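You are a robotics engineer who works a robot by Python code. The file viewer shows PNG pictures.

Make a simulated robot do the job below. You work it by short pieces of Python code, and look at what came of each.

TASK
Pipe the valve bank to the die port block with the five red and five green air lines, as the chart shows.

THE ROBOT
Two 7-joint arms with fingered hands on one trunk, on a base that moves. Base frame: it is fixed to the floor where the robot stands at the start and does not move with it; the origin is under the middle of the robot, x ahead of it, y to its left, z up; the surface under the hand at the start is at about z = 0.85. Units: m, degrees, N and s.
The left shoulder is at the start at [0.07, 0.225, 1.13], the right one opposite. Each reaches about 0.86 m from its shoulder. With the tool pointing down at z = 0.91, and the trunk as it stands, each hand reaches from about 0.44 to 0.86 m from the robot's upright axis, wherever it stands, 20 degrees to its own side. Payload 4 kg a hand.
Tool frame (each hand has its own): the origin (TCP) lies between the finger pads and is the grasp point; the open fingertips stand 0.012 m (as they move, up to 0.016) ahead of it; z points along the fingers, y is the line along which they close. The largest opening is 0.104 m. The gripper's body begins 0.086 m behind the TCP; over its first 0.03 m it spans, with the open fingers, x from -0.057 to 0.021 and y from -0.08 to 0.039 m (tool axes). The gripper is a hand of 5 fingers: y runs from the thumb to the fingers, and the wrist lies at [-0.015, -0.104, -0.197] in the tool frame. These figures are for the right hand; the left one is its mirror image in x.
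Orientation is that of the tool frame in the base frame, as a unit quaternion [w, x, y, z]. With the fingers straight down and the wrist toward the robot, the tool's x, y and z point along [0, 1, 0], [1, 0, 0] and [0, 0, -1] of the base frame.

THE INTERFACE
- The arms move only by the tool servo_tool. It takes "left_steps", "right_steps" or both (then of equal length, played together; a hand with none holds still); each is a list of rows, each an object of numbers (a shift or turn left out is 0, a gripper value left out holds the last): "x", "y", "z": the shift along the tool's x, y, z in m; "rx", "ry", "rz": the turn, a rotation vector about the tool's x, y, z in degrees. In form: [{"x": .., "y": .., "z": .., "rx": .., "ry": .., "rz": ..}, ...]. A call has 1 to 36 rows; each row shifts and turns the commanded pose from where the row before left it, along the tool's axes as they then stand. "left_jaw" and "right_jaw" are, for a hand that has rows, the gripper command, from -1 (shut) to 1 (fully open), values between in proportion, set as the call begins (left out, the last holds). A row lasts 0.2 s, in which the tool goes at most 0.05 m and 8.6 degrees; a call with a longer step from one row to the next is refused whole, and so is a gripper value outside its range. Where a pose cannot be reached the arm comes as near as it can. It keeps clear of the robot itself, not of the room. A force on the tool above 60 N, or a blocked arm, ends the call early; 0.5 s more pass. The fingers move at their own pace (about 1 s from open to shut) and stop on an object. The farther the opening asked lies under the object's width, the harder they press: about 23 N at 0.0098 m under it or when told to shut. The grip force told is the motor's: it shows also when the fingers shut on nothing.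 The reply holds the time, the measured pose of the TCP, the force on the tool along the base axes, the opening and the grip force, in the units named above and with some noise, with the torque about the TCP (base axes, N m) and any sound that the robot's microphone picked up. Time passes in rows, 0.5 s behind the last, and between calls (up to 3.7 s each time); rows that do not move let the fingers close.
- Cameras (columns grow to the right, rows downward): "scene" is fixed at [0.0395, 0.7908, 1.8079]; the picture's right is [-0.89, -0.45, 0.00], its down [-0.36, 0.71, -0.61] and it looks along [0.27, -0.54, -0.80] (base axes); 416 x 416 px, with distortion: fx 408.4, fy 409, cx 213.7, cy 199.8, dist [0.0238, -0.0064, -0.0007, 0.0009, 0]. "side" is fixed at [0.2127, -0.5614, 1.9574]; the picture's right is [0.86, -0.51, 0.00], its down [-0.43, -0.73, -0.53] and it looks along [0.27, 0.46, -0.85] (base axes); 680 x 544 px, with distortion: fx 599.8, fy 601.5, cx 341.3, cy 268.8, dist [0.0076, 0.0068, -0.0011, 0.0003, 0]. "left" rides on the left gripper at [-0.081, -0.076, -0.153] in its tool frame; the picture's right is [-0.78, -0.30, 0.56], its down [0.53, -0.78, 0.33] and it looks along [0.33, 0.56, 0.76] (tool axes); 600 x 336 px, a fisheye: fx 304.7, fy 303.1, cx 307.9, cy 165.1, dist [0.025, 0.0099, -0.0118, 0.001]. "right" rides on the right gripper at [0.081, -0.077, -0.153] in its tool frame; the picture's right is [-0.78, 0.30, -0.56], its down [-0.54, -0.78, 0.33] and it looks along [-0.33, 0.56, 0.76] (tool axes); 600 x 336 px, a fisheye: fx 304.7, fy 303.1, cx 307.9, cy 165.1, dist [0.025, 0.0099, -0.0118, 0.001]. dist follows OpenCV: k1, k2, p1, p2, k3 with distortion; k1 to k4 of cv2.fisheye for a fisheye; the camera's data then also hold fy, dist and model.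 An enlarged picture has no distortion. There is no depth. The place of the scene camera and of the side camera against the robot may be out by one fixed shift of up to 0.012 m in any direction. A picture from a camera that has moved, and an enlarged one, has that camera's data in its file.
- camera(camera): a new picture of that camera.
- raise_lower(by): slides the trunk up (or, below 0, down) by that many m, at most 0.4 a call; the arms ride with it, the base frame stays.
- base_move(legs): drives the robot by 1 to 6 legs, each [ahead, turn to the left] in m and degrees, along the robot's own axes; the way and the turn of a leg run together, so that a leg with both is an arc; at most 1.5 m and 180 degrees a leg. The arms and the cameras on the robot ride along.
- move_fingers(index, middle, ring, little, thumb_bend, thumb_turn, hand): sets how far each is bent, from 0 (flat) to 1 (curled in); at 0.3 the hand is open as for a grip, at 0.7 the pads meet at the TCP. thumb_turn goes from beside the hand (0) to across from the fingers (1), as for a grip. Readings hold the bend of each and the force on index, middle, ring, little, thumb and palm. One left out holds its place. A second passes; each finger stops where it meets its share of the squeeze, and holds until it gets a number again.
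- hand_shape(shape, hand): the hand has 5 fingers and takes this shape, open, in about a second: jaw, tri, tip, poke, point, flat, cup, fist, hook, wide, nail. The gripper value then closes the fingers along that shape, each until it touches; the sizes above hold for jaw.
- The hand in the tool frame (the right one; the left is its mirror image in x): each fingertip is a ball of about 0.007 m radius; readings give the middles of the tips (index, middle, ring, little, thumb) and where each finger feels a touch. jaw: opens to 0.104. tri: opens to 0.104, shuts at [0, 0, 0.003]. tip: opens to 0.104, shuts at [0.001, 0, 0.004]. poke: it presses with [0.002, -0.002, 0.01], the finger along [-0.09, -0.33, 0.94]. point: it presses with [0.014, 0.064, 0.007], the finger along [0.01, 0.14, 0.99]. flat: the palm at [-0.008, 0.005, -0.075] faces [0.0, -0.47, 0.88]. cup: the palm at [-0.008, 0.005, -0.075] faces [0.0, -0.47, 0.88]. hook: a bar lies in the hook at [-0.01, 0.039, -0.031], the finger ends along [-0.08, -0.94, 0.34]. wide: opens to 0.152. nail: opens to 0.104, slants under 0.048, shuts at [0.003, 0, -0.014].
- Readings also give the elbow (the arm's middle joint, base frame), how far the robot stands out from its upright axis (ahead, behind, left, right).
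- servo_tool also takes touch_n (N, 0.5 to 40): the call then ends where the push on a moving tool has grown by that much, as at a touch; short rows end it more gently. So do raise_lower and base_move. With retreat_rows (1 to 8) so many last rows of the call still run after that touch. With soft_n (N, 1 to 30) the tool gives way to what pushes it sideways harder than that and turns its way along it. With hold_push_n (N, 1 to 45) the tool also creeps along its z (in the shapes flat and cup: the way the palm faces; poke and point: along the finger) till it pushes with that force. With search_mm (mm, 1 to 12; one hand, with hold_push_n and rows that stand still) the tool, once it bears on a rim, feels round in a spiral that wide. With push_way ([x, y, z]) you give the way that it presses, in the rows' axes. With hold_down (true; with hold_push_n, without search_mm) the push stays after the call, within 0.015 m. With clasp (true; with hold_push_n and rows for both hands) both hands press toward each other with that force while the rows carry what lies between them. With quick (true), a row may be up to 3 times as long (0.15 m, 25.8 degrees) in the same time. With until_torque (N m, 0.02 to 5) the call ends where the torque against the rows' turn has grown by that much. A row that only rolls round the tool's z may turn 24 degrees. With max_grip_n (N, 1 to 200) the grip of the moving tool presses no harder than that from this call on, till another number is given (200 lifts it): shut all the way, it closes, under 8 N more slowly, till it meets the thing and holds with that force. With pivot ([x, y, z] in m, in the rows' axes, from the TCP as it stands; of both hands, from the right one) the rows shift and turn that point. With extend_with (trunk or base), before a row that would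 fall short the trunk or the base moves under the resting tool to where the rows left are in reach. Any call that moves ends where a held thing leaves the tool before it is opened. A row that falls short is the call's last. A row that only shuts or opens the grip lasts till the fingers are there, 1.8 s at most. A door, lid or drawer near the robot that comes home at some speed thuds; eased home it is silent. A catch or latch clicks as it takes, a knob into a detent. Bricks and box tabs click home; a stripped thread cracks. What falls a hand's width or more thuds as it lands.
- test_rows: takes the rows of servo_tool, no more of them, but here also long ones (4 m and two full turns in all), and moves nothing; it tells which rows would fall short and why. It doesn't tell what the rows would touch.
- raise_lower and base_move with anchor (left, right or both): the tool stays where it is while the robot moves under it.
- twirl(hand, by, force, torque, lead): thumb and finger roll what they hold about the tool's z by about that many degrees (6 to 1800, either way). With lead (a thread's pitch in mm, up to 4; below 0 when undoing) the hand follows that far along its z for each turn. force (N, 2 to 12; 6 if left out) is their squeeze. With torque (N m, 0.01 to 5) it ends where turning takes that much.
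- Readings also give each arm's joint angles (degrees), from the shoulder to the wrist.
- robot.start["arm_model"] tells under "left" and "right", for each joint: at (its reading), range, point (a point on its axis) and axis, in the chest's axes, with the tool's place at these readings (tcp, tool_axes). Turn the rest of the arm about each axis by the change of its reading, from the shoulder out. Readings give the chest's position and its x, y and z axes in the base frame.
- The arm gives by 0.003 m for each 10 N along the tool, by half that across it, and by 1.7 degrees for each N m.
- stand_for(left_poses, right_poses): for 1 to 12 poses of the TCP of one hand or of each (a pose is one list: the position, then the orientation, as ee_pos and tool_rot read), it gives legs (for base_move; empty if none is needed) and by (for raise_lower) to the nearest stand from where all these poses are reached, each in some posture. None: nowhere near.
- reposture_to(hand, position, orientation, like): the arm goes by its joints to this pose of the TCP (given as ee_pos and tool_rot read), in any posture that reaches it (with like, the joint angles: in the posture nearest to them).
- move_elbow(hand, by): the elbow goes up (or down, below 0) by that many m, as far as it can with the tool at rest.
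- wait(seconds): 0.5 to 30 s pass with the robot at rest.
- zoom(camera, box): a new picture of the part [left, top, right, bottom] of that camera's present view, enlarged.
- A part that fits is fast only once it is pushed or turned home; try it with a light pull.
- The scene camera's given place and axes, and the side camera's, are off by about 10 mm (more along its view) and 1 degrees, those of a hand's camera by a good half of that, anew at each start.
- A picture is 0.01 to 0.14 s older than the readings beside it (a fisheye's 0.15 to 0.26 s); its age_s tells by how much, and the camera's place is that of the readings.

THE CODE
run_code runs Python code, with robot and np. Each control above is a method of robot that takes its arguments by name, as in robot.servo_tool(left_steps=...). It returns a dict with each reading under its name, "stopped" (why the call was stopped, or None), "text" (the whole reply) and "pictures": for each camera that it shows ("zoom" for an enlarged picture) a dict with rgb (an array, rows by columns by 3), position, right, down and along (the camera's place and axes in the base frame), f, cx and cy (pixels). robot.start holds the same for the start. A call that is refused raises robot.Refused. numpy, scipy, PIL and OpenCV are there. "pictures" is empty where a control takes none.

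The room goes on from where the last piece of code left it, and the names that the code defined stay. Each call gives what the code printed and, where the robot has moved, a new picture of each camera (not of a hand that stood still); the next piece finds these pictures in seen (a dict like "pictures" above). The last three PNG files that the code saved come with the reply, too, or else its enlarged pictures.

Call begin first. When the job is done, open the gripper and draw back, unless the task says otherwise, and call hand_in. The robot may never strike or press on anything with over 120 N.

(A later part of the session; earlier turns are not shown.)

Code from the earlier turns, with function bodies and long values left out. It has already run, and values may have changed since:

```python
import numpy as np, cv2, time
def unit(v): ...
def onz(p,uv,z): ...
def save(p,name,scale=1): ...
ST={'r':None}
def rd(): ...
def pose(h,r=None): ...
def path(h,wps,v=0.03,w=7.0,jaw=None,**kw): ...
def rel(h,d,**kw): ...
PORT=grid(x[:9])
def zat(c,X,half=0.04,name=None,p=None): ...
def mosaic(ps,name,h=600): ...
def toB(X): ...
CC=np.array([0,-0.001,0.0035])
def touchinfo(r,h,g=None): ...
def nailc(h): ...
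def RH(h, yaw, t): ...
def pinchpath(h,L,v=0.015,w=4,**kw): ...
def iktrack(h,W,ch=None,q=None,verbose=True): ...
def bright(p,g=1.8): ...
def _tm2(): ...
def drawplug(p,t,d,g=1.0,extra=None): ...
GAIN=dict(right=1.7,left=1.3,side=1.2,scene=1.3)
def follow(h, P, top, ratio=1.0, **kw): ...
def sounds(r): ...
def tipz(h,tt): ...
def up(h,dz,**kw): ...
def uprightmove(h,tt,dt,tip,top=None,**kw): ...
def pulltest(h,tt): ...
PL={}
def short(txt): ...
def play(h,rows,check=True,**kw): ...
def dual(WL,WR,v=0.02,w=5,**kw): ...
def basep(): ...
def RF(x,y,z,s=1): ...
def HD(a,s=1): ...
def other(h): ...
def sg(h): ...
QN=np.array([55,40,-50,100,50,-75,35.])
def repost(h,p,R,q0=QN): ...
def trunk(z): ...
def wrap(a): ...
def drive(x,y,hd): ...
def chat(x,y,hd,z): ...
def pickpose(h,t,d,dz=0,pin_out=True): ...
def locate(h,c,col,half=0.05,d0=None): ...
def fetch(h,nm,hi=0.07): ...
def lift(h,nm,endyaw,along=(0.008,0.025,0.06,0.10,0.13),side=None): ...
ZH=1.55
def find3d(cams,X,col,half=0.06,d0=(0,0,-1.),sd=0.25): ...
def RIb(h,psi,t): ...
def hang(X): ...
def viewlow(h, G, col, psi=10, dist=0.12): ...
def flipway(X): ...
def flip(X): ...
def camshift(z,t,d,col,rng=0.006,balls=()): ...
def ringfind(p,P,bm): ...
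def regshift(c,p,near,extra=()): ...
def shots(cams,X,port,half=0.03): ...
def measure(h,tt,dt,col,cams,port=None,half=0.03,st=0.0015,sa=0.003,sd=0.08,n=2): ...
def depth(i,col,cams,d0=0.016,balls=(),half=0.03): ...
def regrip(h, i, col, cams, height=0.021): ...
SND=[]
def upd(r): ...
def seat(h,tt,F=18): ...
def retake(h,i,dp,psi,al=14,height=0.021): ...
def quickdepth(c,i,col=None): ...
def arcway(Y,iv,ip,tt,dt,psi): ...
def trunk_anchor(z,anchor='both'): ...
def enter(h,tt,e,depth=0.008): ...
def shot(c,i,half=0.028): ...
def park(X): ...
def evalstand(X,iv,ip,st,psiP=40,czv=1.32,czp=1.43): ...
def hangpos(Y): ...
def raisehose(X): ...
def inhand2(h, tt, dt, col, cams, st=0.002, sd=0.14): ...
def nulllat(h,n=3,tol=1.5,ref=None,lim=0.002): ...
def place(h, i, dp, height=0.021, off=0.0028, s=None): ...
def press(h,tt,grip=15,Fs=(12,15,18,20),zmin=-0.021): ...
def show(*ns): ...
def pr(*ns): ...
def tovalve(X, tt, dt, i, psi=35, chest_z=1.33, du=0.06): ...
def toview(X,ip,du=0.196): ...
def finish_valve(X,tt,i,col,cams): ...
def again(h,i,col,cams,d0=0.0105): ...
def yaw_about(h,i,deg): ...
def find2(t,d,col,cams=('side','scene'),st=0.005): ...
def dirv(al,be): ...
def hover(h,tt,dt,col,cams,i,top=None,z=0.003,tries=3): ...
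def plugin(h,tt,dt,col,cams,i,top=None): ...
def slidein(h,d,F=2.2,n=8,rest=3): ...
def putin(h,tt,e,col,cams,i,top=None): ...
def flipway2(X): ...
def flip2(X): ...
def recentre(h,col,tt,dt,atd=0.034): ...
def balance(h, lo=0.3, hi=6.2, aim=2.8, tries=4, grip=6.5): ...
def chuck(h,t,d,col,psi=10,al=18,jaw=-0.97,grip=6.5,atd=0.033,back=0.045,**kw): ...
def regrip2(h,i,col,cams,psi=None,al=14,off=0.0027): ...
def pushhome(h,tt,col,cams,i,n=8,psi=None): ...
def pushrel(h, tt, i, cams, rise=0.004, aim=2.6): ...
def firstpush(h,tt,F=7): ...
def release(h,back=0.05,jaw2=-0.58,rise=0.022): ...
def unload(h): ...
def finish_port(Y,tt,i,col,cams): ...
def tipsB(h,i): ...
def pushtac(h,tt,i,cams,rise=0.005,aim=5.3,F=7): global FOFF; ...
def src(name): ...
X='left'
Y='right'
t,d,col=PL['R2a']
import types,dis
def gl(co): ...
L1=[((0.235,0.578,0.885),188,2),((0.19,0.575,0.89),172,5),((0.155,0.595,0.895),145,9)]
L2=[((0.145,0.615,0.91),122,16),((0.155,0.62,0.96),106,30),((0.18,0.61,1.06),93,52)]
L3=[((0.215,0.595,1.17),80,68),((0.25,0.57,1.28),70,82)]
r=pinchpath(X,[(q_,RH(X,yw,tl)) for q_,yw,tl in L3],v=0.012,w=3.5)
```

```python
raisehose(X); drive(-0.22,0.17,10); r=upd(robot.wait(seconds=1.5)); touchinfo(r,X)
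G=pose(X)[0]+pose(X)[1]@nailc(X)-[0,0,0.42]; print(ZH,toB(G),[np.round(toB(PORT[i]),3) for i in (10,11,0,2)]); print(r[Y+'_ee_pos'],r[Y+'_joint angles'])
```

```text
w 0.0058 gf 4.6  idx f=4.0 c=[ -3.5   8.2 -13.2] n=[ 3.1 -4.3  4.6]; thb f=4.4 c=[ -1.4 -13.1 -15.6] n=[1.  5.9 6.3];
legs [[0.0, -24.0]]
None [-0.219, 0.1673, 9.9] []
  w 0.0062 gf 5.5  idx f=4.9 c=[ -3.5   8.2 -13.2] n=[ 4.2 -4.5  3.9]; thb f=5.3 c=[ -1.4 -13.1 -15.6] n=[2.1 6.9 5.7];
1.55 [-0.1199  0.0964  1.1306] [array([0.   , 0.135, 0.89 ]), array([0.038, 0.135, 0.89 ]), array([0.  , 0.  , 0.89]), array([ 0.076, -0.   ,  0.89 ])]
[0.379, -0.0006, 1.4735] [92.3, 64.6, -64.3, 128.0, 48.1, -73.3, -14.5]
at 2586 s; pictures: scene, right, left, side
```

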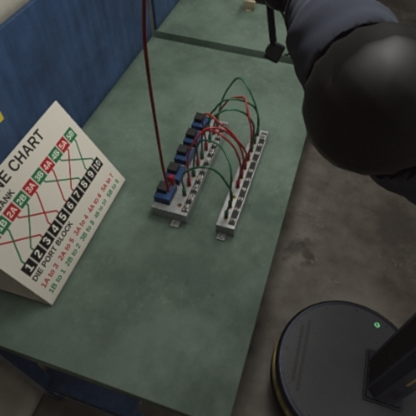

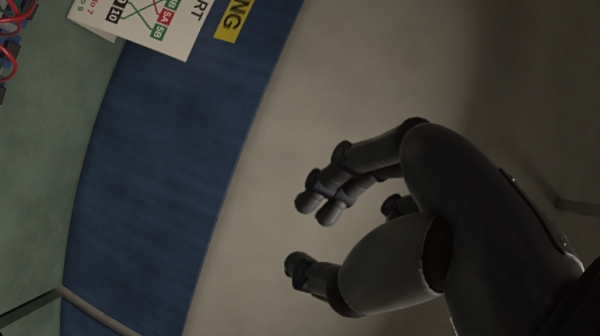

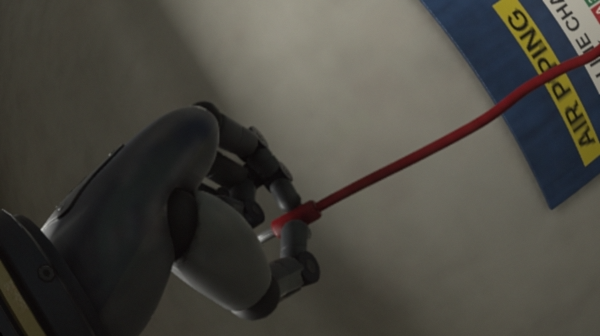

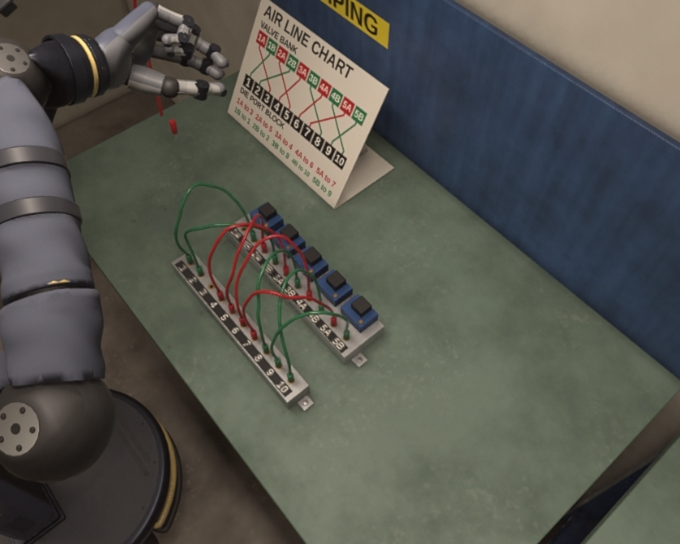

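```python
try: res=viewlow(Y,G,col); print(res)
except Exception as ex: print('EX',ex)
t,d,sc,ims=find2(G-[0,0,0.032],np.array([0,0,-1.]),col,cams=('side','scene',Y),st=0.006); print(toB(t),d,sc); mosaic(ims,'a.png',350)
```

```text
plug [-0.1185  0.1158  1.0964] dir [ 0.0281 -0.0067 -0.9996] score [0.41 0.55 0.58] ['right', 'side', 'scene']
(array([0.3907, 0.3309, 1.0964]), array([ 0.0281, -0.0067, -0.9996]), array([0.41, 0.55, 0.58]), [array([[[156,  35,  39],
        [157,  35,  41],
        [156,  35,  39],
        ...,
        [207, 194, 170],
        [208, 194, 173],
        [207, 191, 172]],

       [[157,  35,  39],
        [157,  35,  41],
        [156,  34,  37],
        ...,
        [208, 194, 172],
        [207, 192, 170],
        [208, 191, 170]],

       [[156,  34,  37],
        [157,  35,  39],
        [157,  35,  39],
        ...,
        [208, 194, 172],
        [211, 196, 173],
        [211, 194, 172]],

       ...,

       [[ 93, 103,  88],
        [ 94, 105,  89],
        [ 94, 103,  86],
        ...,
        [105, 113,  96],
        [103, 113,  94],
        [101, 111,  94]],

       [[ 96, 106,  89],
        [ 94, 103,  88],
        [ 94, 103,  88],
        ...,
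        [103, 113,  94],
        [103, 113,  94],
        [103, 113,  94]],

       [[ 96, 105,  86],
        [ 96, 105,  86],
        [ 94, 103,  86],
        ...,
        [103, 113,  94],
        [103, 111,  94],
        [106, 115,  98]]], shape=(600, 600, 3), dtype=uint8), array([[[ 87,  95,  76],
        [ 87,  95,  78],
        [ 91,  96,  80],
        ...,
        [ 96, 103,  85],
        [ 96, 103,  87],
        [ 96, 102,  86]],

       [[ 87,  96,  79],
        [ 89,  96,  79],
        [ 91,  96,  80],
        ...,
        [ 95, 102,  84],
        [ 96, 102,  85],
        [ 97, 102,  86]],

       [[ 93,  99,  84],
        [ 91,  97,  81],
        [ 92,  98,  82],
        ...,
        [ 95, 102,  85],
        [ 96, 102,  85],
        [ 95,  99,  84]],

       ...,

       [[102, 108,  91],
        [101, 108,  90],
        [102, 109,  90],
        ...,
        [103, 110,  93],
        [102, 109,  93],
        [101, 108,  91]],

       [[102, 109,  91],
        [103, 109,  91],
        [102, 108,  90],
        ...,
        [101, 109,  92],
        [102, 110,  93],
        [ 99, 109,  91]],

       [[103, 110,  91],
        [102, 109,  90],
        [103, 109,  91],
        ...,
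        [102, 109,  92],
        [101, 109,  92],
        [102, 110,  92]]], shape=(545, 680, 3), dtype=uint8), array([[[112, 130, 112],
        [111, 129, 112],
        [112, 129, 113],
        ...,
        [ 39,  44,  56],
        [ 39,  44,  56],
        [ 41,  44,  58]],

       [[111, 127, 112],
        [112, 129, 113],
        [111, 127, 112],
        ...,
        [ 39,  44,  58],
        [ 39,  44,  58],
        [ 39,  44,  58]],

       [[113, 129, 113],
        [112, 127, 112],
        [111, 126, 111],
        ...,
        [ 41,  45,  59],
        [ 39,  44,  59],
        [ 39,  44,  59]],

       ...,

       [[112, 129, 113],
        [113, 130, 113],
        [113, 129, 113],
        ...,
        [ 99,  99,  99],
        [ 99,  98,  98],
        [ 99,  98,  96]],

       [[111, 130, 113],
        [113, 130, 115],
        [113, 130, 115],
        ...,
        [ 99,  98,  98],
        [100,  99,  99],
        [102,  99,  99]],

       [[109, 129, 112],
        [109, 127, 112],
        [113, 130, 115],
        ...,
        [ 99,  96,  98],
        [102, 100, 100],
        [102,  99,  99]]], shape=(416, 416, 3), dtype=uint8)])
plug [-0.1198  0.1153  1.0969] dir [ 0.028   0.0026 -0.9996] score [0.54 0.6  0.53] [np.float64(1.67), np.float64(1.67), np.float64(1.67), np.float64(1.67)]
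[-0.1198  0.1153  1.0969] [ 0.028   0.0026 -0.9996] [0.54 0.6  0.53]
at 2600 s; pictures: scene, right, side, a.png
```

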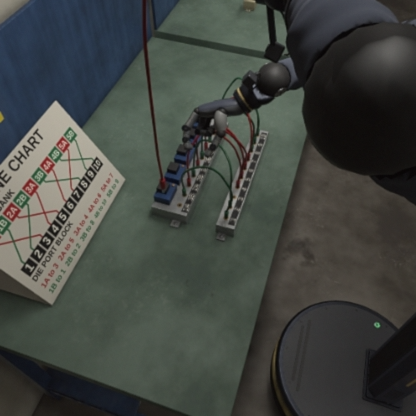

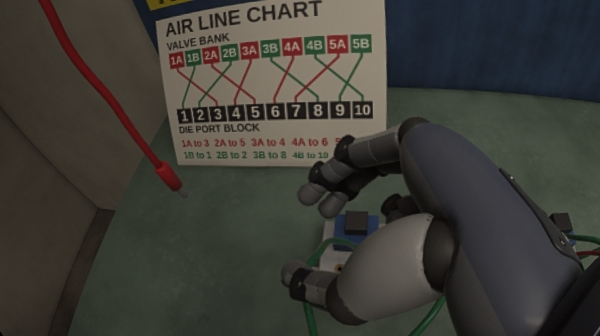

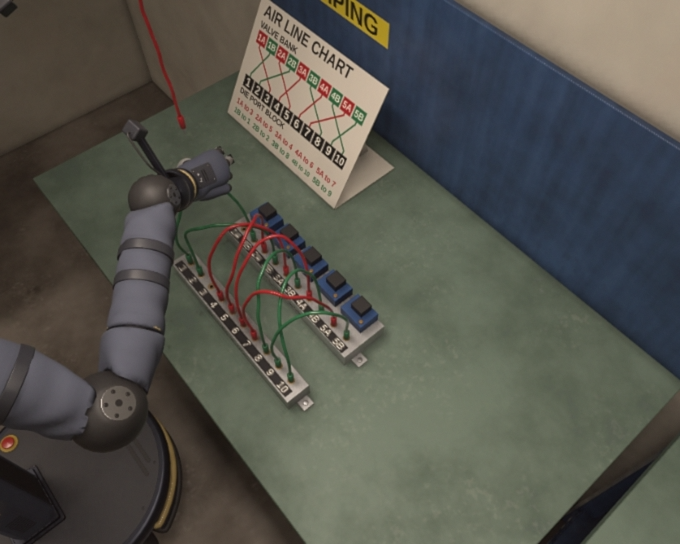

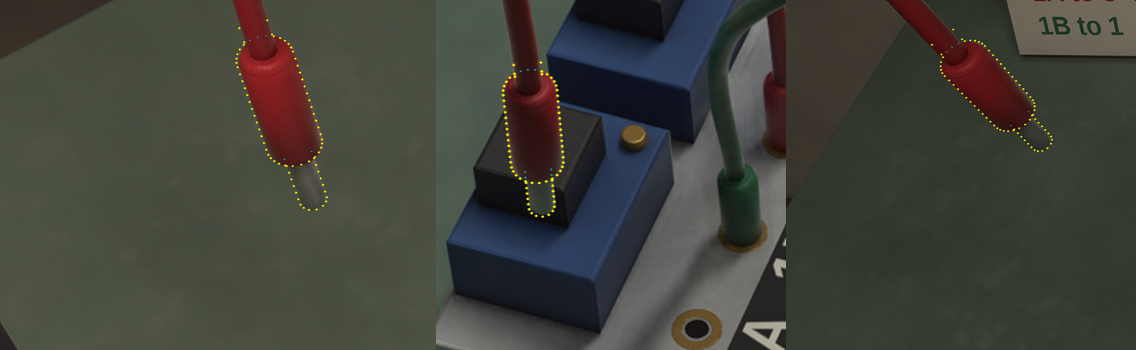

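```python
ttY,dtY=chuck(Y,t,d,col,lo=0.5,hi=4.3,aim=2.3,tries=5)
r=upd(robot.servo_tool(**{Y+'_steps':[{}]*4,Y+'_jaw':-0.97},max_grip_n=7)); touchinfo(r,Y); touchinfo(r,X)
save(bright(zat(Y,pose(Y)[0]+pose(Y)[1]@CC,0.04),GAIN[Y]),'a.png',0.6)
```

```text
own-camera shift [-4.3  5.9 -0.1] [0.63] move [-3.2  6.   0.4]
Traceback (most recent call last):
  File "code233", line 1, in <module>
    ttY,dtY=chuck(Y,t,d,col,lo=0.5,hi=4.3,aim=2.3,tries=5)
            ~~~~~^^^^^^^^^^^^^^^^^^^^^^^^^^^^^^^^^^^^^^^^^
AssertionError: plug not seen between the fingers
at 2604 s; pictures: scene, right, side, chuck.png
```

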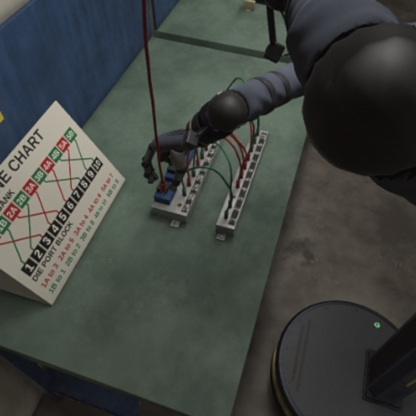

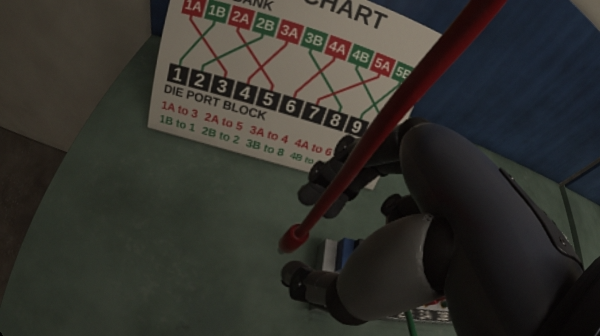

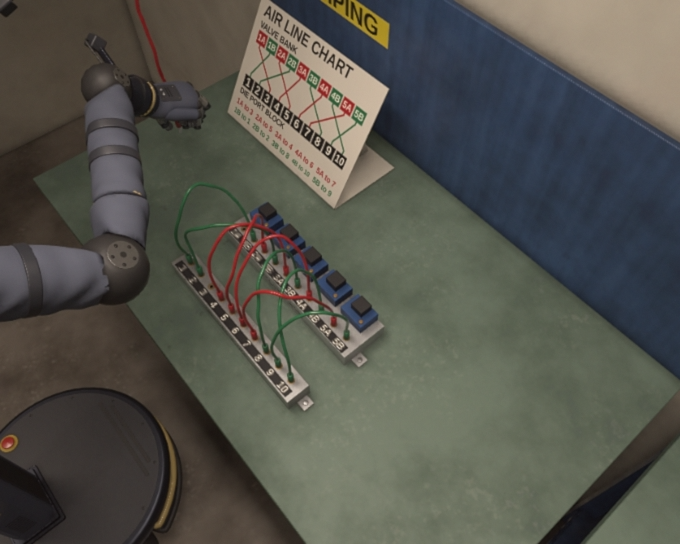

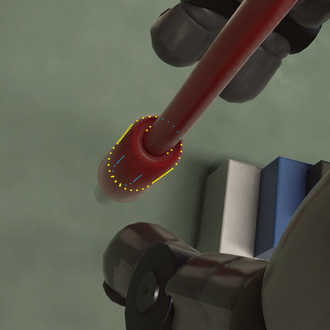

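```python
r=upd(robot.wait(seconds=3)); touchinfo(r,Y)
t_,d_,sc,ims=find2(t,d,col,cams=('scene',Y),st=0.005); print(np.round((t_-t)*1000,1),d_,sc); mosaic(ims,'a.png',400)
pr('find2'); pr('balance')
```

```text
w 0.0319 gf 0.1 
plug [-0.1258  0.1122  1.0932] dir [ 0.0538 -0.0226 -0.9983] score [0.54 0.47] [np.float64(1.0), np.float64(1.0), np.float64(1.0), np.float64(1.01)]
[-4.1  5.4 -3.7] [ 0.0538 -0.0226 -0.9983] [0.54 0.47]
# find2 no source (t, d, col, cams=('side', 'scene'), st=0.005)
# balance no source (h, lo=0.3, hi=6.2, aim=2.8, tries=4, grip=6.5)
at 2607 s; pictures: scene, side, a.png
```

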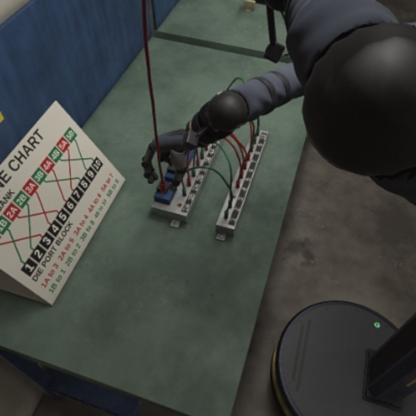

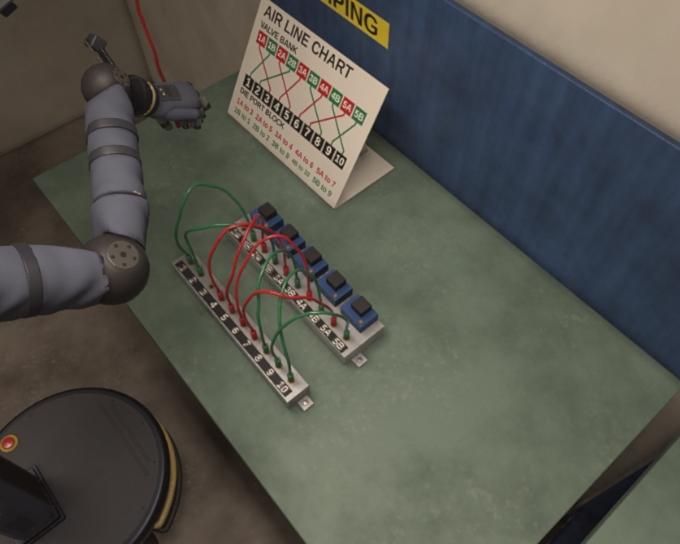

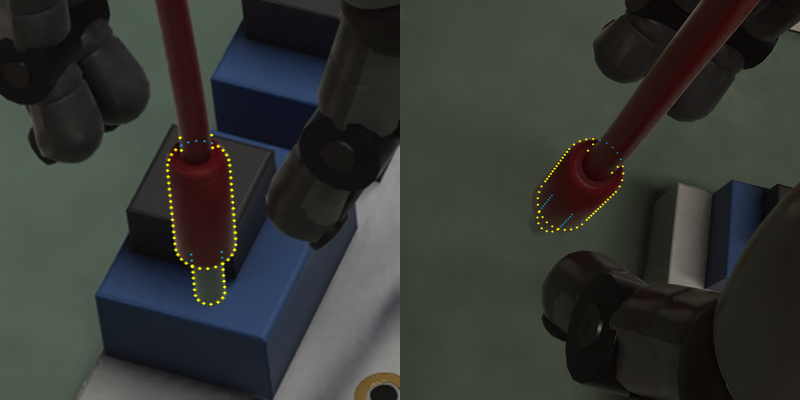

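```python
t2=t_.copy(); t2[2]=0.5*(t[2]+t_[2]); d2=unit(d+d_)
try:
    ttY,dtY=chuck(Y,t2,d2,col,lo=0.5,hi=4.3,aim=2.3,tries=5)
    r=upd(robot.servo_tool(**{Y+'_steps':[{}]*4,Y+'_jaw':-0.97},max_grip_n=7)); touchinfo(r,Y); touchinfo(r,X)
except AssertionError as ex: print('EX',ex)
save(bright(zat(Y,pose(Y)[0]+pose(Y)[1]@CC,0.04),GAIN[Y]),'a.png',0.6)
```

```text
own-camera shift [-3.   3.9 -0.2] [0.6] move [-5.1  4.4 -2. ]
  w 0.0012 gf 6.9  idx f=5.8 c=[ 8.8 11.3  4.1] n=[-2.9 -3.8 -0.5]; mid f=2.8 c=[-9.3  5.7  3.8] n=[ 5.3 -3.   2.1]; thb f=5.9 c=[ 0.6 -8.8  3.8] n=[ 1.1  6.1 -0.2];
  balance -5.6 [5.8, 2.8] 5.9
  w 0.0067 gf 5.3  idx f=1.4 c=[8.  8.  2.9] n=[-4.1 -4.  -0.7]; mid f=2.3 c=[-8.5 10.7  3.8] n=[ 1.9 -5.2 -0.8]; thb f=3.3 c=[  0.1 -11.4   3.5] n=[-0.6  6.5 -0.3];
  balance 2.7 [1.4, 2.3] 3.3
  w 0.0069 gf 6.2  idx f=1.1 c=[8.  8.  2.9] n=[-4.  -3.7  0.1]; mid f=3.1 c=[-9.   9.7  3. ] n=[ 2.9 -3.8  0.8]; thb f=4.1 c=[ -0.5 -10.2   2.8] n=[0.3 5.3 0.1];
  w 0.005 gf 4.8  idx f=4.0 c=[ -4.    8.1 -14.2] n=[ 4.4 -4.7  6.2]; thb f=4.0 c=[ -2.4 -13.  -14.5] n=[2.1 5.2 4.7];
at 2621 s; pictures: scene, right, side, chuck.png, a.png
```

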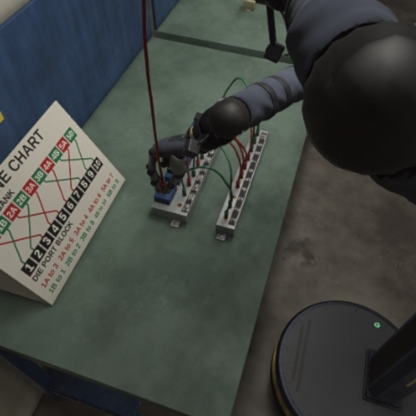

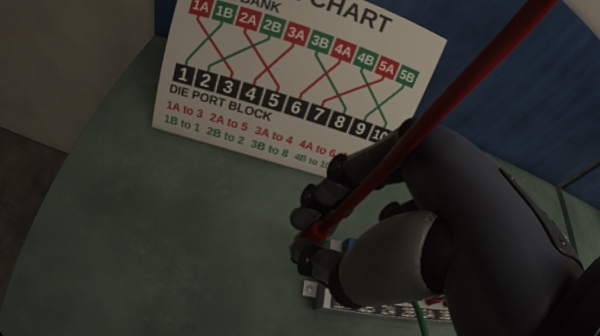

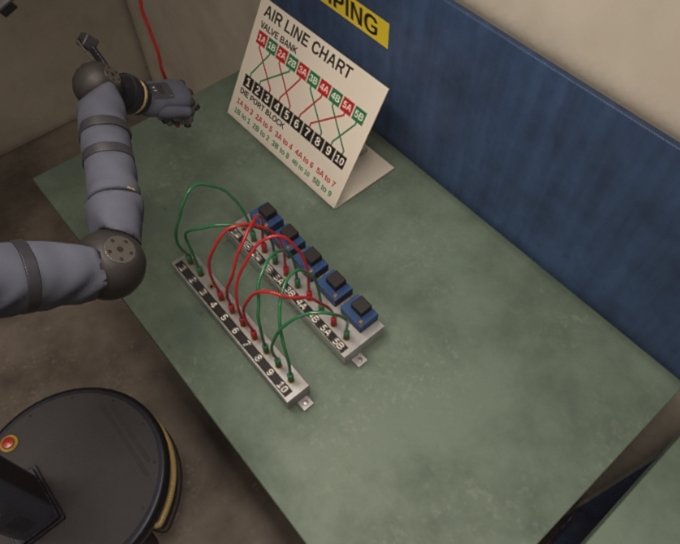

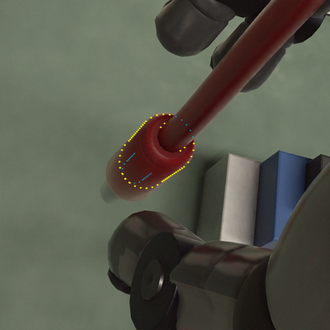

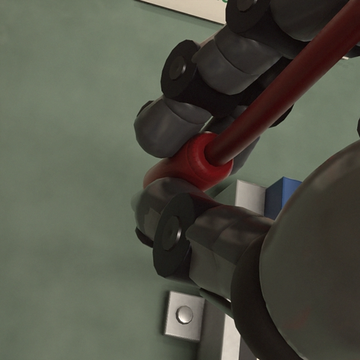

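```python
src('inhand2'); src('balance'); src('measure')
res=inhand2(Y,ttY,dtY,col,[Y,'scene']); print(res[0],res[1])
```

```text
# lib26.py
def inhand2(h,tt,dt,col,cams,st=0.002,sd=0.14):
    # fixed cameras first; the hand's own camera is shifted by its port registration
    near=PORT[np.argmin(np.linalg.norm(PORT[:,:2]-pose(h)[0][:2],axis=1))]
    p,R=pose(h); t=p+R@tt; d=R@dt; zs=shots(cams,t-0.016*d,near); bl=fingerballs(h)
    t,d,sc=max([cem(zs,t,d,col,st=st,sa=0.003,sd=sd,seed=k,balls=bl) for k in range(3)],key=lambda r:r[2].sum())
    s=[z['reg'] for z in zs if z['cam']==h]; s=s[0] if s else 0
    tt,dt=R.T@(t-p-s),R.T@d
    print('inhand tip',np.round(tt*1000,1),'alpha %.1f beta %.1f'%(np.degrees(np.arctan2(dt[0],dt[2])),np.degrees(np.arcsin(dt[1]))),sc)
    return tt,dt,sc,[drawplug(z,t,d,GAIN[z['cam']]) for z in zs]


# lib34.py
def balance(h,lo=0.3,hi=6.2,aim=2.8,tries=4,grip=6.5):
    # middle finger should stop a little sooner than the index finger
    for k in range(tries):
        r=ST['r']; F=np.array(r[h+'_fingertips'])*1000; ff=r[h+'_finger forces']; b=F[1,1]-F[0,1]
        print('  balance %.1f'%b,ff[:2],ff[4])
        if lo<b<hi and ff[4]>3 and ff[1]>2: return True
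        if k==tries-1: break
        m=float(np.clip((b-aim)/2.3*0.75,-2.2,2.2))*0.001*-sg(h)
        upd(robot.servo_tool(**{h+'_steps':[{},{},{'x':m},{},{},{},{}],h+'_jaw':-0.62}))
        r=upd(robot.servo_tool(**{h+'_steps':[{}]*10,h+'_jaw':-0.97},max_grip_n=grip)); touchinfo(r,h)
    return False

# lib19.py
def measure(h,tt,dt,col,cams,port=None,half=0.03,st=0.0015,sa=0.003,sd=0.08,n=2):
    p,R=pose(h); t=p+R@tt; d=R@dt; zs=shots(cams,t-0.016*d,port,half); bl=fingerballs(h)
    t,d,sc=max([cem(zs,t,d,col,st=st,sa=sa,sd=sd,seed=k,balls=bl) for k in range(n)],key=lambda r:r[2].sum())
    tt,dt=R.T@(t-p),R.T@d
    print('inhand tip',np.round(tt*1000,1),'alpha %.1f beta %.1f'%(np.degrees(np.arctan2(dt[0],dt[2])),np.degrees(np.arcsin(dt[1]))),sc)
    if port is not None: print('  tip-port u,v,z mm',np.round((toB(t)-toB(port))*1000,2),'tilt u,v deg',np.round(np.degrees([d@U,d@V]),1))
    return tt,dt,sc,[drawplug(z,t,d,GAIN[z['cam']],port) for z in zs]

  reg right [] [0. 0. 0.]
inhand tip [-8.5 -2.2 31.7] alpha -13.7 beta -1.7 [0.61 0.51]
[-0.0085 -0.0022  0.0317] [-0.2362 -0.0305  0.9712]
at 2621 s; pictures: 3997_zoom.png, 3998_zoom.png, 4000_zoom.png
```

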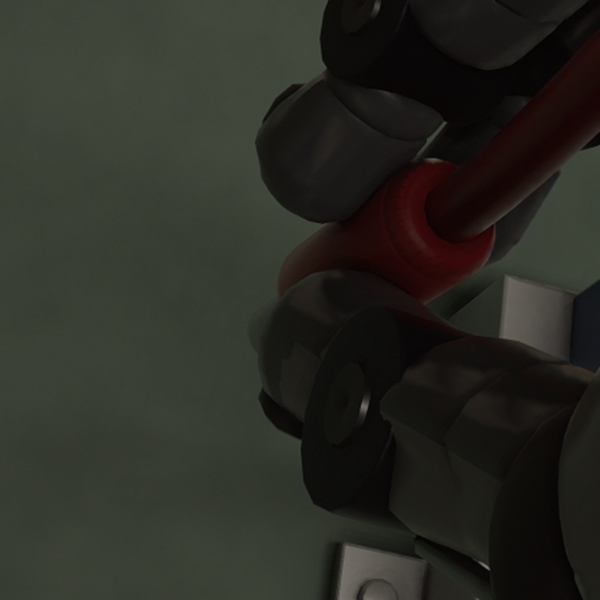

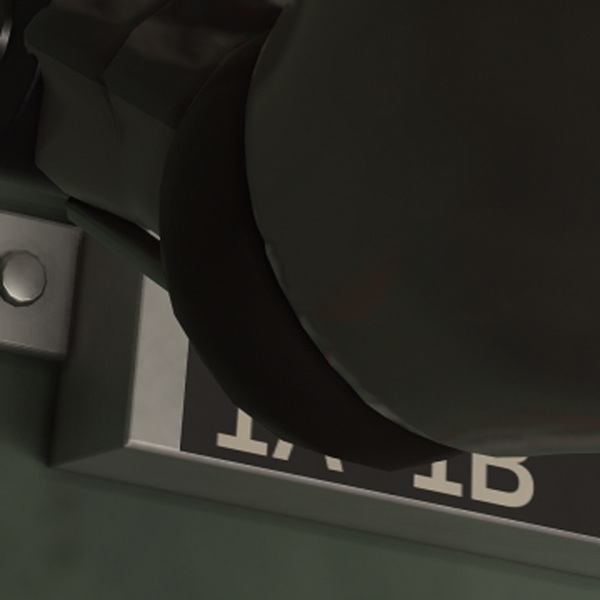

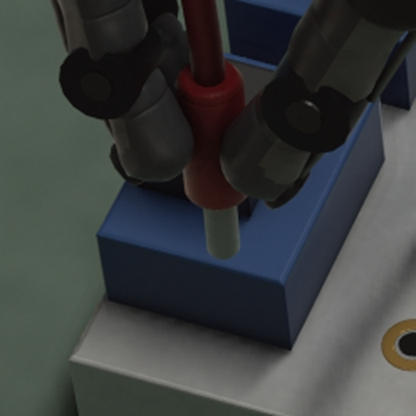

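```python
r=upd(robot.servo_tool(**{Y+'_steps':[{}]*3,Y+'_jaw':-0.62})); rel(Y,[0,0,0.004],v=0.002); r=upd(robot.wait(seconds=1))
r=upd(robot.servo_tool(**{Y+'_steps':[{}]*10,Y+'_jaw':-0.97},max_grip_n=6.5)); touchinfo(r,Y)
print(balance(Y,lo=0.5,hi=4.3,aim=2.3,tries=5))
r=upd(robot.servo_tool(**{Y+'_steps':[{}]*4,Y+'_jaw':-0.97},max_grip_n=7)); touchinfo(r,Y); touchinfo(r,X)
ttY,dtY,sc,ims=measure(Y,ttY,dtY,col,[Y,'scene'],None,st=.002,sd=.14,n=3); mosaic(ims,'a.png',400)
```

```text
w 0.0027 gf 4.9  idx f=0.9 c=[8.1 3.9 3.2] n=[-3.7 -1.5 -2.5]; mid f=4.7 c=[-9.6 10.1  3.7] n=[ 3.  -3.9  1.3]; thb f=4.6 c=[  2.  -10.2   2.2] n=[-3.   5.4  1.6];
  balance 6.2 [0.9, 4.7] 4.6
  w 0.0001 gf 6.7 
  balance -0.6 [0.1, 0.0] 0.1
  w 0.0 gf 7.3 
  balance 0.6 [0.0, 0.0] 0.0
  w 0.0001 gf 6.2 
  balance 0.8 [0.0, 0.1] 0.0
  w 0.0 gf 6.4 
  balance -2.8 [0.0, 0.0] 0.1
False
  w 0.0 gf 7.1 
  w 0.0 gf 5.1 
inhand tip [-14.2  -3.1  29.7] alpha -28.0 beta -4.9 [0.33 0.29]
at 2648 s; pictures: scene, right, left, side, a.png
```

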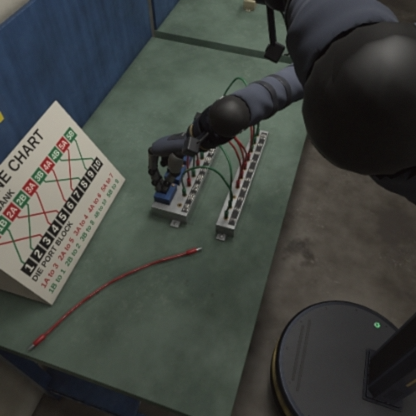

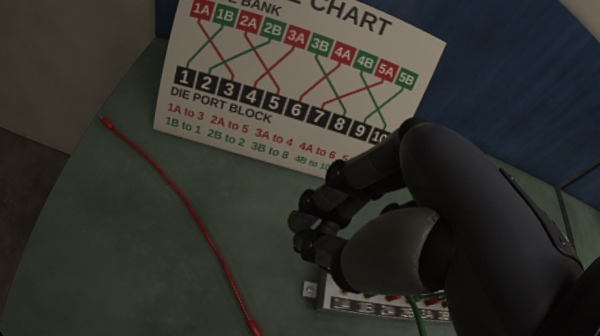

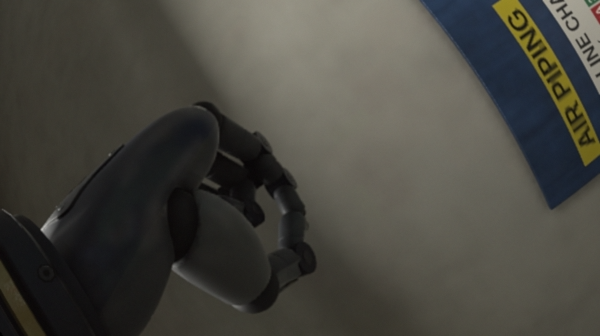

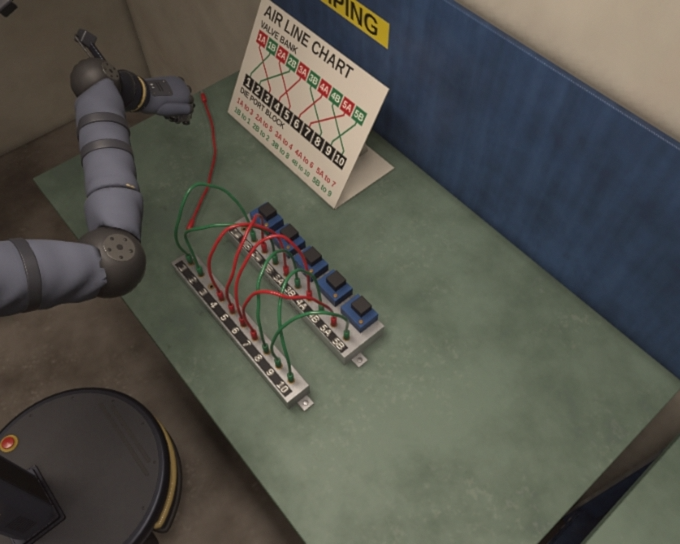

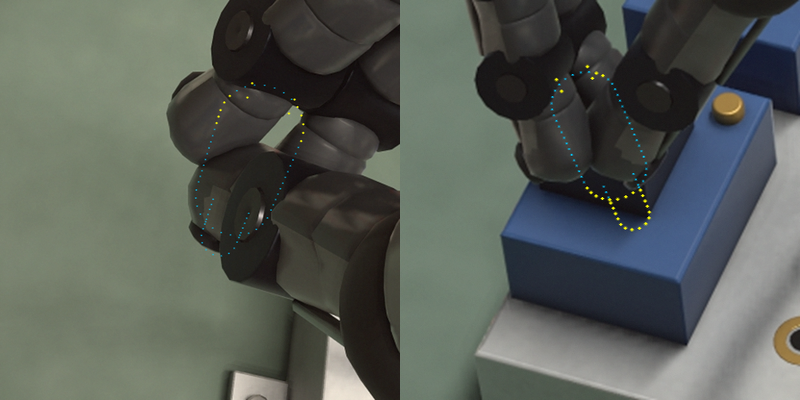

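```python
print(SND[-4:])
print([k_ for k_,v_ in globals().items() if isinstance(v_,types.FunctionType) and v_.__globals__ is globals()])
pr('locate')
z1=robot.zoom(camera='scene',box=[0,190,230,416]); z2=robot.zoom(camera='side',box=[120,70,340,280])
```

```text
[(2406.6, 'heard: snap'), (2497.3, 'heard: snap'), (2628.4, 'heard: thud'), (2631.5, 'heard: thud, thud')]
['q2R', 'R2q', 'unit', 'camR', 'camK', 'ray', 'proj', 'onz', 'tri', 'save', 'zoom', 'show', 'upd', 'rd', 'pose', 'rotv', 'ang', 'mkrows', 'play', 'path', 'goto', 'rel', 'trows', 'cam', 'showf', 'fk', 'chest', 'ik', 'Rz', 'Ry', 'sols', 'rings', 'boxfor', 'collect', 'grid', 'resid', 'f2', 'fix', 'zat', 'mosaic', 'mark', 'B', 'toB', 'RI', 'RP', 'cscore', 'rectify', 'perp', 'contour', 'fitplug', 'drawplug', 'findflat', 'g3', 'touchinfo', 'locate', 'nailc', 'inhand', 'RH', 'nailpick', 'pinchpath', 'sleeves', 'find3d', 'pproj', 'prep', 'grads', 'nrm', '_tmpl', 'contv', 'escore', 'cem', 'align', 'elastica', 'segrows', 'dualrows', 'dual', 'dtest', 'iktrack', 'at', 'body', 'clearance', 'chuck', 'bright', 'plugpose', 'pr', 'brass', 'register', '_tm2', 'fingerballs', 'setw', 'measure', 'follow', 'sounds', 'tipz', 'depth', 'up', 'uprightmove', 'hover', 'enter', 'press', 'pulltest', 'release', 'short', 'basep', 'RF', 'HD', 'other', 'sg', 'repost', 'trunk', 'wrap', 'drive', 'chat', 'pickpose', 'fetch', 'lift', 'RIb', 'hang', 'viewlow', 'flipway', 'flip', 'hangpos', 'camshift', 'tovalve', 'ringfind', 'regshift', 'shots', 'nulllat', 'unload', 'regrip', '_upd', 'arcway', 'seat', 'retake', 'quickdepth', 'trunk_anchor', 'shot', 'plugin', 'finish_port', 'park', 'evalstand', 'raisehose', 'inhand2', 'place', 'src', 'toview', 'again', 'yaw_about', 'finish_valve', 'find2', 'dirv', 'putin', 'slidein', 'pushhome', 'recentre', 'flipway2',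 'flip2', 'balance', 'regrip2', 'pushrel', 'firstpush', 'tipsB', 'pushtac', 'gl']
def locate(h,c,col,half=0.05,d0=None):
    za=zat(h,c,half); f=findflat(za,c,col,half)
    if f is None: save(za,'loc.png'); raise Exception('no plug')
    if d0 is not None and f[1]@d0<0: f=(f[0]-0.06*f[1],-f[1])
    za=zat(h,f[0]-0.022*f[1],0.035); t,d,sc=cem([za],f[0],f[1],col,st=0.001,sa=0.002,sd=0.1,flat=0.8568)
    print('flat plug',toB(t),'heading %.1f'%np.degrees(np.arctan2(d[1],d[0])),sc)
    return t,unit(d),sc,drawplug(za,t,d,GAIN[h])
at 2648 s; pictures: 4019_zoom.png, 4020_zoom.png
```

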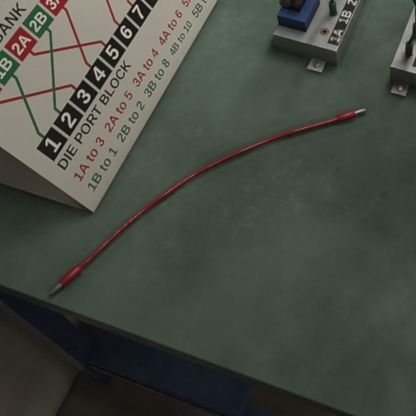

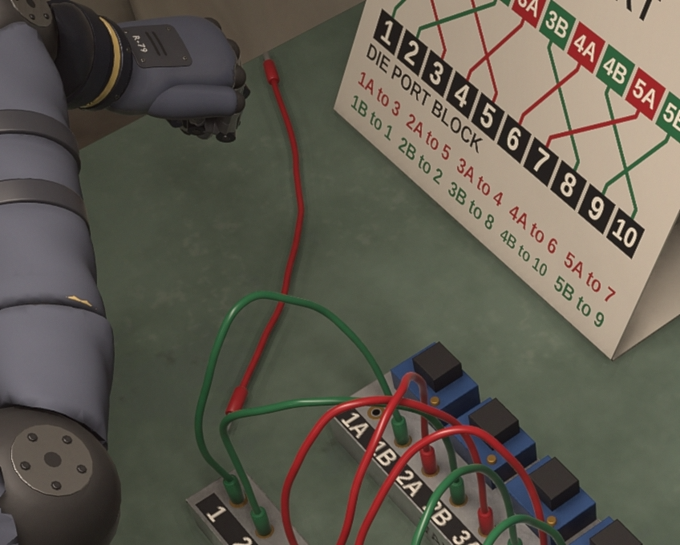

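```python
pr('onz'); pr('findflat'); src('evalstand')
P1=z1['pictures']['zoom']
for nm,(a,b) in {'near':((366,111),(336,119)),'far':((51,295),(81,266))}.items():
    ta=onz(P1,*a,0.8568) if True else None; tb=onz(P1,*b,0.8568)
    print(nm,ta,toB(ta),np.degrees(np.arctan2(*(ta-tb)[1::-1])))
```

```text
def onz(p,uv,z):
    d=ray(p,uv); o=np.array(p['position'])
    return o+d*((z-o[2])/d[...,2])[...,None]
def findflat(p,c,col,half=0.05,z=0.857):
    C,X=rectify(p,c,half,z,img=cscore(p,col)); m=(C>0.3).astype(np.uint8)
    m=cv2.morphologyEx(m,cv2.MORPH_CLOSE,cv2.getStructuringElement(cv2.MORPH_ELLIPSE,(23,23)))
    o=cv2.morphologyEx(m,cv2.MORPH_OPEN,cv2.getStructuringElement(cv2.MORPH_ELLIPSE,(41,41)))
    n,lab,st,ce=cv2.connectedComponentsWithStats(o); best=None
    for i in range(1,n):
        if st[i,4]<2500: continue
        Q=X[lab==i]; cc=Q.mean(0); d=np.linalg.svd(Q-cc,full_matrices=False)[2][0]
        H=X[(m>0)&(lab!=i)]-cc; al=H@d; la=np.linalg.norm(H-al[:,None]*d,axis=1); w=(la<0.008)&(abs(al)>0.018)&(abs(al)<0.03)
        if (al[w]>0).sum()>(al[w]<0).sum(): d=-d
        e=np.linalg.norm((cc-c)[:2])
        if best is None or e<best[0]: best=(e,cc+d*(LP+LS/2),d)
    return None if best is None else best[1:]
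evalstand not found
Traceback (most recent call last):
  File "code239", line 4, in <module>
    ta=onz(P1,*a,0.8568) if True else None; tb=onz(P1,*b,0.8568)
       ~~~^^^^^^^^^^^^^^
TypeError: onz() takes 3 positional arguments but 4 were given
at 2648 s; pictures: none, as the robot has not moved
```

```python
for nm,(a,b) in {'near':((366,111),(336,119)),'far':((51,295),(81,266))}.items():
    ta=onz(P1,np.array(a,float),0.8568); tb=onz(P1,np.array(b,float),0.8568); dd=unit(ta-tb)
    t_,d_,sc,im_=locate('scene',ta-0.03*dd,'r',0.04,dd); PL['R2'+nm]=(t_,d_,'r'); save(im_,nm+'.png',0.8)
    print(nm,t_,toB(t_),np.degrees(np.arctan2(d_[1],d_[0])))
t_,d_,_=PL['R2far']
for st_ in [(-0.219,0.167,10),(-0.2,0.2,20),(-0.2,0.3,10),(-0.2,0.35,15),(-0.2,0.4,10)]:
    for cz in (1.19,1.1):
        print('far',st_,cz); iktrack('left',[pickpose('left',t_,d_,0.07,True),pickpose('left',t_,d_,0,True)],chat(*st_,cz),QN,True)
t_,d_,_=PL['R2near']
for st_ in [(-0.219,0.167,10),(-0.25,0.4,10),(-0.25,0.45,0)]:
    print('near',st_); iktrack('right',[pickpose('right',t_,d_,0.07,True),pickpose('right',t_,d_,0,True)],chat(*st_,1.25),QN,True)
```

```text
flat plug [-0.0925  0.0371  0.8568] heading -131.5 [0.71]
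near [0.3174 0.2922 0.8568] [-0.0925  0.0371  0.8568] -131.50020669380623
flat plug [-0.4696  0.3241  0.8568] heading 77.0 [0.74]
far [0.5376 0.7118 0.8568] [-0.4696  0.3241  0.8568] 77.02260167474444
far (-0.219, 0.167, 10) 1.19
   l [ 80  19 -52   7  80 -47 -46] e 4.60 elb [0.1  0.55 1.15] wr [0.38 0.69 1.1 ]
   l [ 73  19 -51   7  83 -40 -50] e 5.57 elb [0.1  0.54 1.11] wr [0.37 0.68 1.04]
far (-0.219, 0.167, 10) 1.1
   l [ 88  20 -50   7  75 -55 -43] e 4.16 elb [0.11 0.55 1.1 ] wr [0.38 0.69 1.1 ]
   l [ 81  19 -50   7  77 -49 -45] e 4.42 elb [0.1  0.55 1.07] wr [0.38 0.69 1.03]
far (-0.2, 0.2, 20) 1.19
   l [ 80   6 -56   7  80 -45 -42] e 4.98 elb [0.09 0.57 1.15] wr [0.37 0.69 1.1 ]
   l [ 74   6 -56   7  82 -38 -46] e 5.98 elb [0.08 0.56 1.11] wr [0.36 0.68 1.04]
far (-0.2, 0.2, 20) 1.1
   l [ 87   6 -40   7  62 -54 -40] e 4.53 elb [0.09 0.57 1.1 ] wr [0.38 0.69 1.1 ]
   l [ 81   6 -40   7  64 -48 -42] e 4.80 elb [0.09 0.57 1.07] wr [0.37 0.69 1.03]
far (-0.2, 0.3, 10) 1.19
   l [ 76  14 -43  20  62 -57 -28] e 0.01 elb [0.13 0.65 1.12] wr [0.43 0.72 1.11]
   l [ 74   9 -41   7  65 -47 -38] e 0.63 elb [0.14 0.63 1.11] wr [0.43 0.72 1.04]
far (-0.2, 0.3, 10) 1.1
   l [ 82  16 -45  26  61 -66 -22] e 0.01 elb [0.13 0.67 1.07] wr [0.43 0.72 1.11]
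   l [ 77  15 -44  23  61 -59 -26] e 0.00 elb [0.13 0.66 1.04] wr [0.43 0.72 1.04]
far (-0.2, 0.35, 15) 1.19
   l [ 80   0 -43   8  59 -52 -29] e 0.19 elb [0.13 0.66 1.15] wr [0.43 0.72 1.11]
   l [ 74   0 -42   7  60 -44 -32] e 1.10 elb [0.12 0.65 1.11] wr [0.42 0.72 1.04]
far (-0.2, 0.35, 15) 1.1
   l [ 85   3 -46  17  59 -62 -22] e 0.02 elb [0.13 0.68 1.09] wr [0.43 0.72 1.11]
   l [ 82   0 -44   8  60 -54 -28] e 0.03 elb [0.13 0.66 1.07] wr [0.43 0.72 1.04]
far (-0.2, 0.4, 10) 1.19
   l [ 71  14 -51  40  56 -59  -6] e 0.00 elb [0.12 0.75 1.09] wr [0.43 0.72 1.11]
   l [ 67  10 -51  31  57 -50 -12] e 0.00 elb [0.12 0.73 1.07] wr [0.43 0.72 1.04]
far (-0.2, 0.4, 10) 1.1
   l [ 78  15 -50  43  57 -68  -4] e 0.00 elb [0.13 0.76 1.05] wr [0.43 0.72 1.11]
   l [ 72  14 -51  41  56 -61  -5] e 0.00 elb [0.13 0.75 1.01] wr [0.43 0.72 1.04]
near (-0.219, 0.167, 10)
   r [  57  -10  -67   64   12 -111  106] e 0.00 elb [0.15 0.08 1.08] wr [0.25 0.37 1.11]
   r [  53  -11  -69   55   10 -102  108] e 0.00 elb [0.13 0.08 1.06] wr [0.25 0.37 1.04]
near (-0.25, 0.4, 10)
   r [  46   26  -55   98   13 -111   94] e 0.00 elb [0.1  0.1  1.05] wr [0.25 0.37 1.11]
   r [  41   25  -58   91   10 -102   97] e 0.00 elb [0.09 0.11 1.03] wr [0.25 0.37 1.04]
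near (-0.25, 0.45, 0)
   r [  49   20  -58   92   14 -105   88] e 0.00 elb [0.07 0.13 1.05] wr [0.25 0.37 1.11]
   r [ 45  19 -61  85  10 -96  91] e 0.00 elb [0.05 0.13 1.03] wr [0.25 0.37 1.04]
at 2648 s; pictures: near.png, far.png
```

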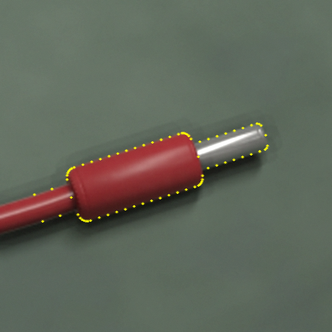

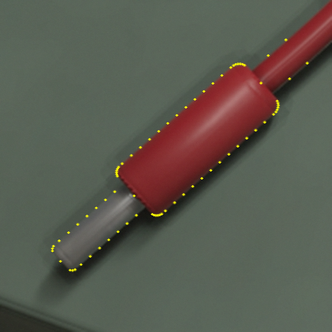

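```python
code='''
def holds(h): 
    r=upd(robot.wait(seconds=0.5)); ff=r[h+'_finger forces']; return ff[4]>2 and max(ff[0],ff[1])>1.5
def balance(h,lo=0.3,hi=6.2,aim=2.8,tries=4,grip=6.5):
    # middle finger should stop a little sooner than the index finger; never opens unless the other hand still holds
    for k in range(tries):
        r=ST['r']; F=np.array(r[h+'_fingertips'])*1000; ff=r[h+'_finger forces']; b=F[1,1]-F[0,1]
        print('  balance %.1f'%b,ff[:2],ff[4],'other',r[other(h)+'_grip_width'],r[other(h)+'_finger forces'])
        if lo<b<hi and ff[4]>3 and ff[1]>2: return True
        if k==tries-1: break
        if not holds(other(h)): print('  other hand has lost its plug'); return False
        m=float(np.clip((b-aim)/2.3*0.75,-2.2,2.2))*0.001*-sg(h)
        upd(robot.servo_tool(**{h+'_steps':[{},{},{'x':m},{},{},{},{}],h+'_jaw':-0.62}))
        r=upd(robot.servo_tool(**{h+'_steps':[{}]*10,h+'_jaw':-0.97},max_grip_n=grip)); touchinfo(r,h)
    return False
'''
open('lib44.py','w').write(code); exec(code)
zz=robot.zoom(camera='side',box=[0,0,300,240]); P2=zz['pictures']['zoom']
ps=robot.camera(camera='side')['pictures']['side']
for uv in [(20,167),(152,103),(35,180),(237,72)]:
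    print(uv,toB(onz(ps,np.array(uv,float),0.0)),toB(onz(ps,np.array(uv,float),0.851)))
for uv in [(334,206),(229,113)]: print('chart',toB(onz(ps,np.array(uv,float),0.851)))
```

```text
(20, 167) [-1.4951 -0.1344  0.    ] [-0.527  -0.1665  0.851 ]
(152, 103) [-1.4724  0.5024  0.    ] [-0.5142  0.1934  0.851 ]
(35, 180) [-1.3859 -0.1172 -0.    ] [-0.4653 -0.1569  0.851 ]
(237, 72) [-1.3934  0.9278  0.    ] [-0.4695  0.4338  0.851 ]
chart [0.0571 0.3403 0.851 ]
chart [-0.3532  0.3271  0.851 ]
at 2648 s; pictures: 4029_zoom.png
```

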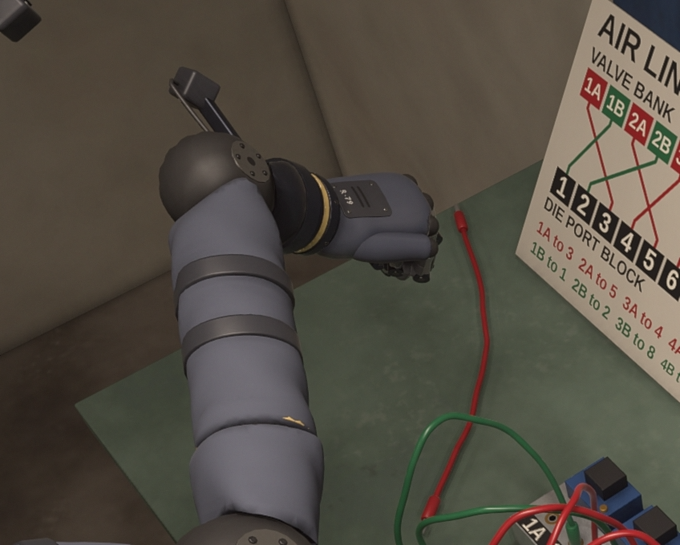

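```python
upd(robot.servo_tool(left_steps=[{}]*2,right_steps=[{}]*2,left_jaw=-0.5,right_jaw=-0.35))
pa,Ra=pose(Y); path(Y,[(pa+[0,0,0.06],Ra),(RF(0.56,-0.22,1.33),RIb(Y,10,35))],v=0.03)
park(X); drive(-0.23,0.42,10); trunk(1.17)
r=rd()
for h_ in (X,Y): print(h_,r[h_+'_ee_pos'],r[h_+'_joint angles'],r[h_+'_elbow'],r[h_+'_ft_force'])
```

```text
repost left None [52.7, 63.4, -40.9, 120.2, 58.9, -81.7, 47.5]
park left [52.7, 63.4, -40.9, 120.2, 58.9, -81.7, 47.5]
park right [80.1, 61.2, -49.1, 127.7, 47.2, -78.5, -20.1]
legs [[0.0, 82.593], [0.253, 0.0], [0.0, -82.493]]
None [-0.2301, 0.428, 10.9] []
left [0.2255, 0.7951, 0.9962] [52.9, 63.4, -41.2, 120.0, 59.1, -81.5, 47.5] [-0.1263, 0.9671, 1.0859] [0.3, 1.3, 1.1]
right [0.3676, 0.2611, 1.2073] [80.2, 61.1, -49.3, 127.6, 47.2, -78.5, -20.0] [0.1037, -0.0282, 1.1561] [-0.1, 0.7, -0.3]
at 2676 s; pictures: scene, right, left, side
```

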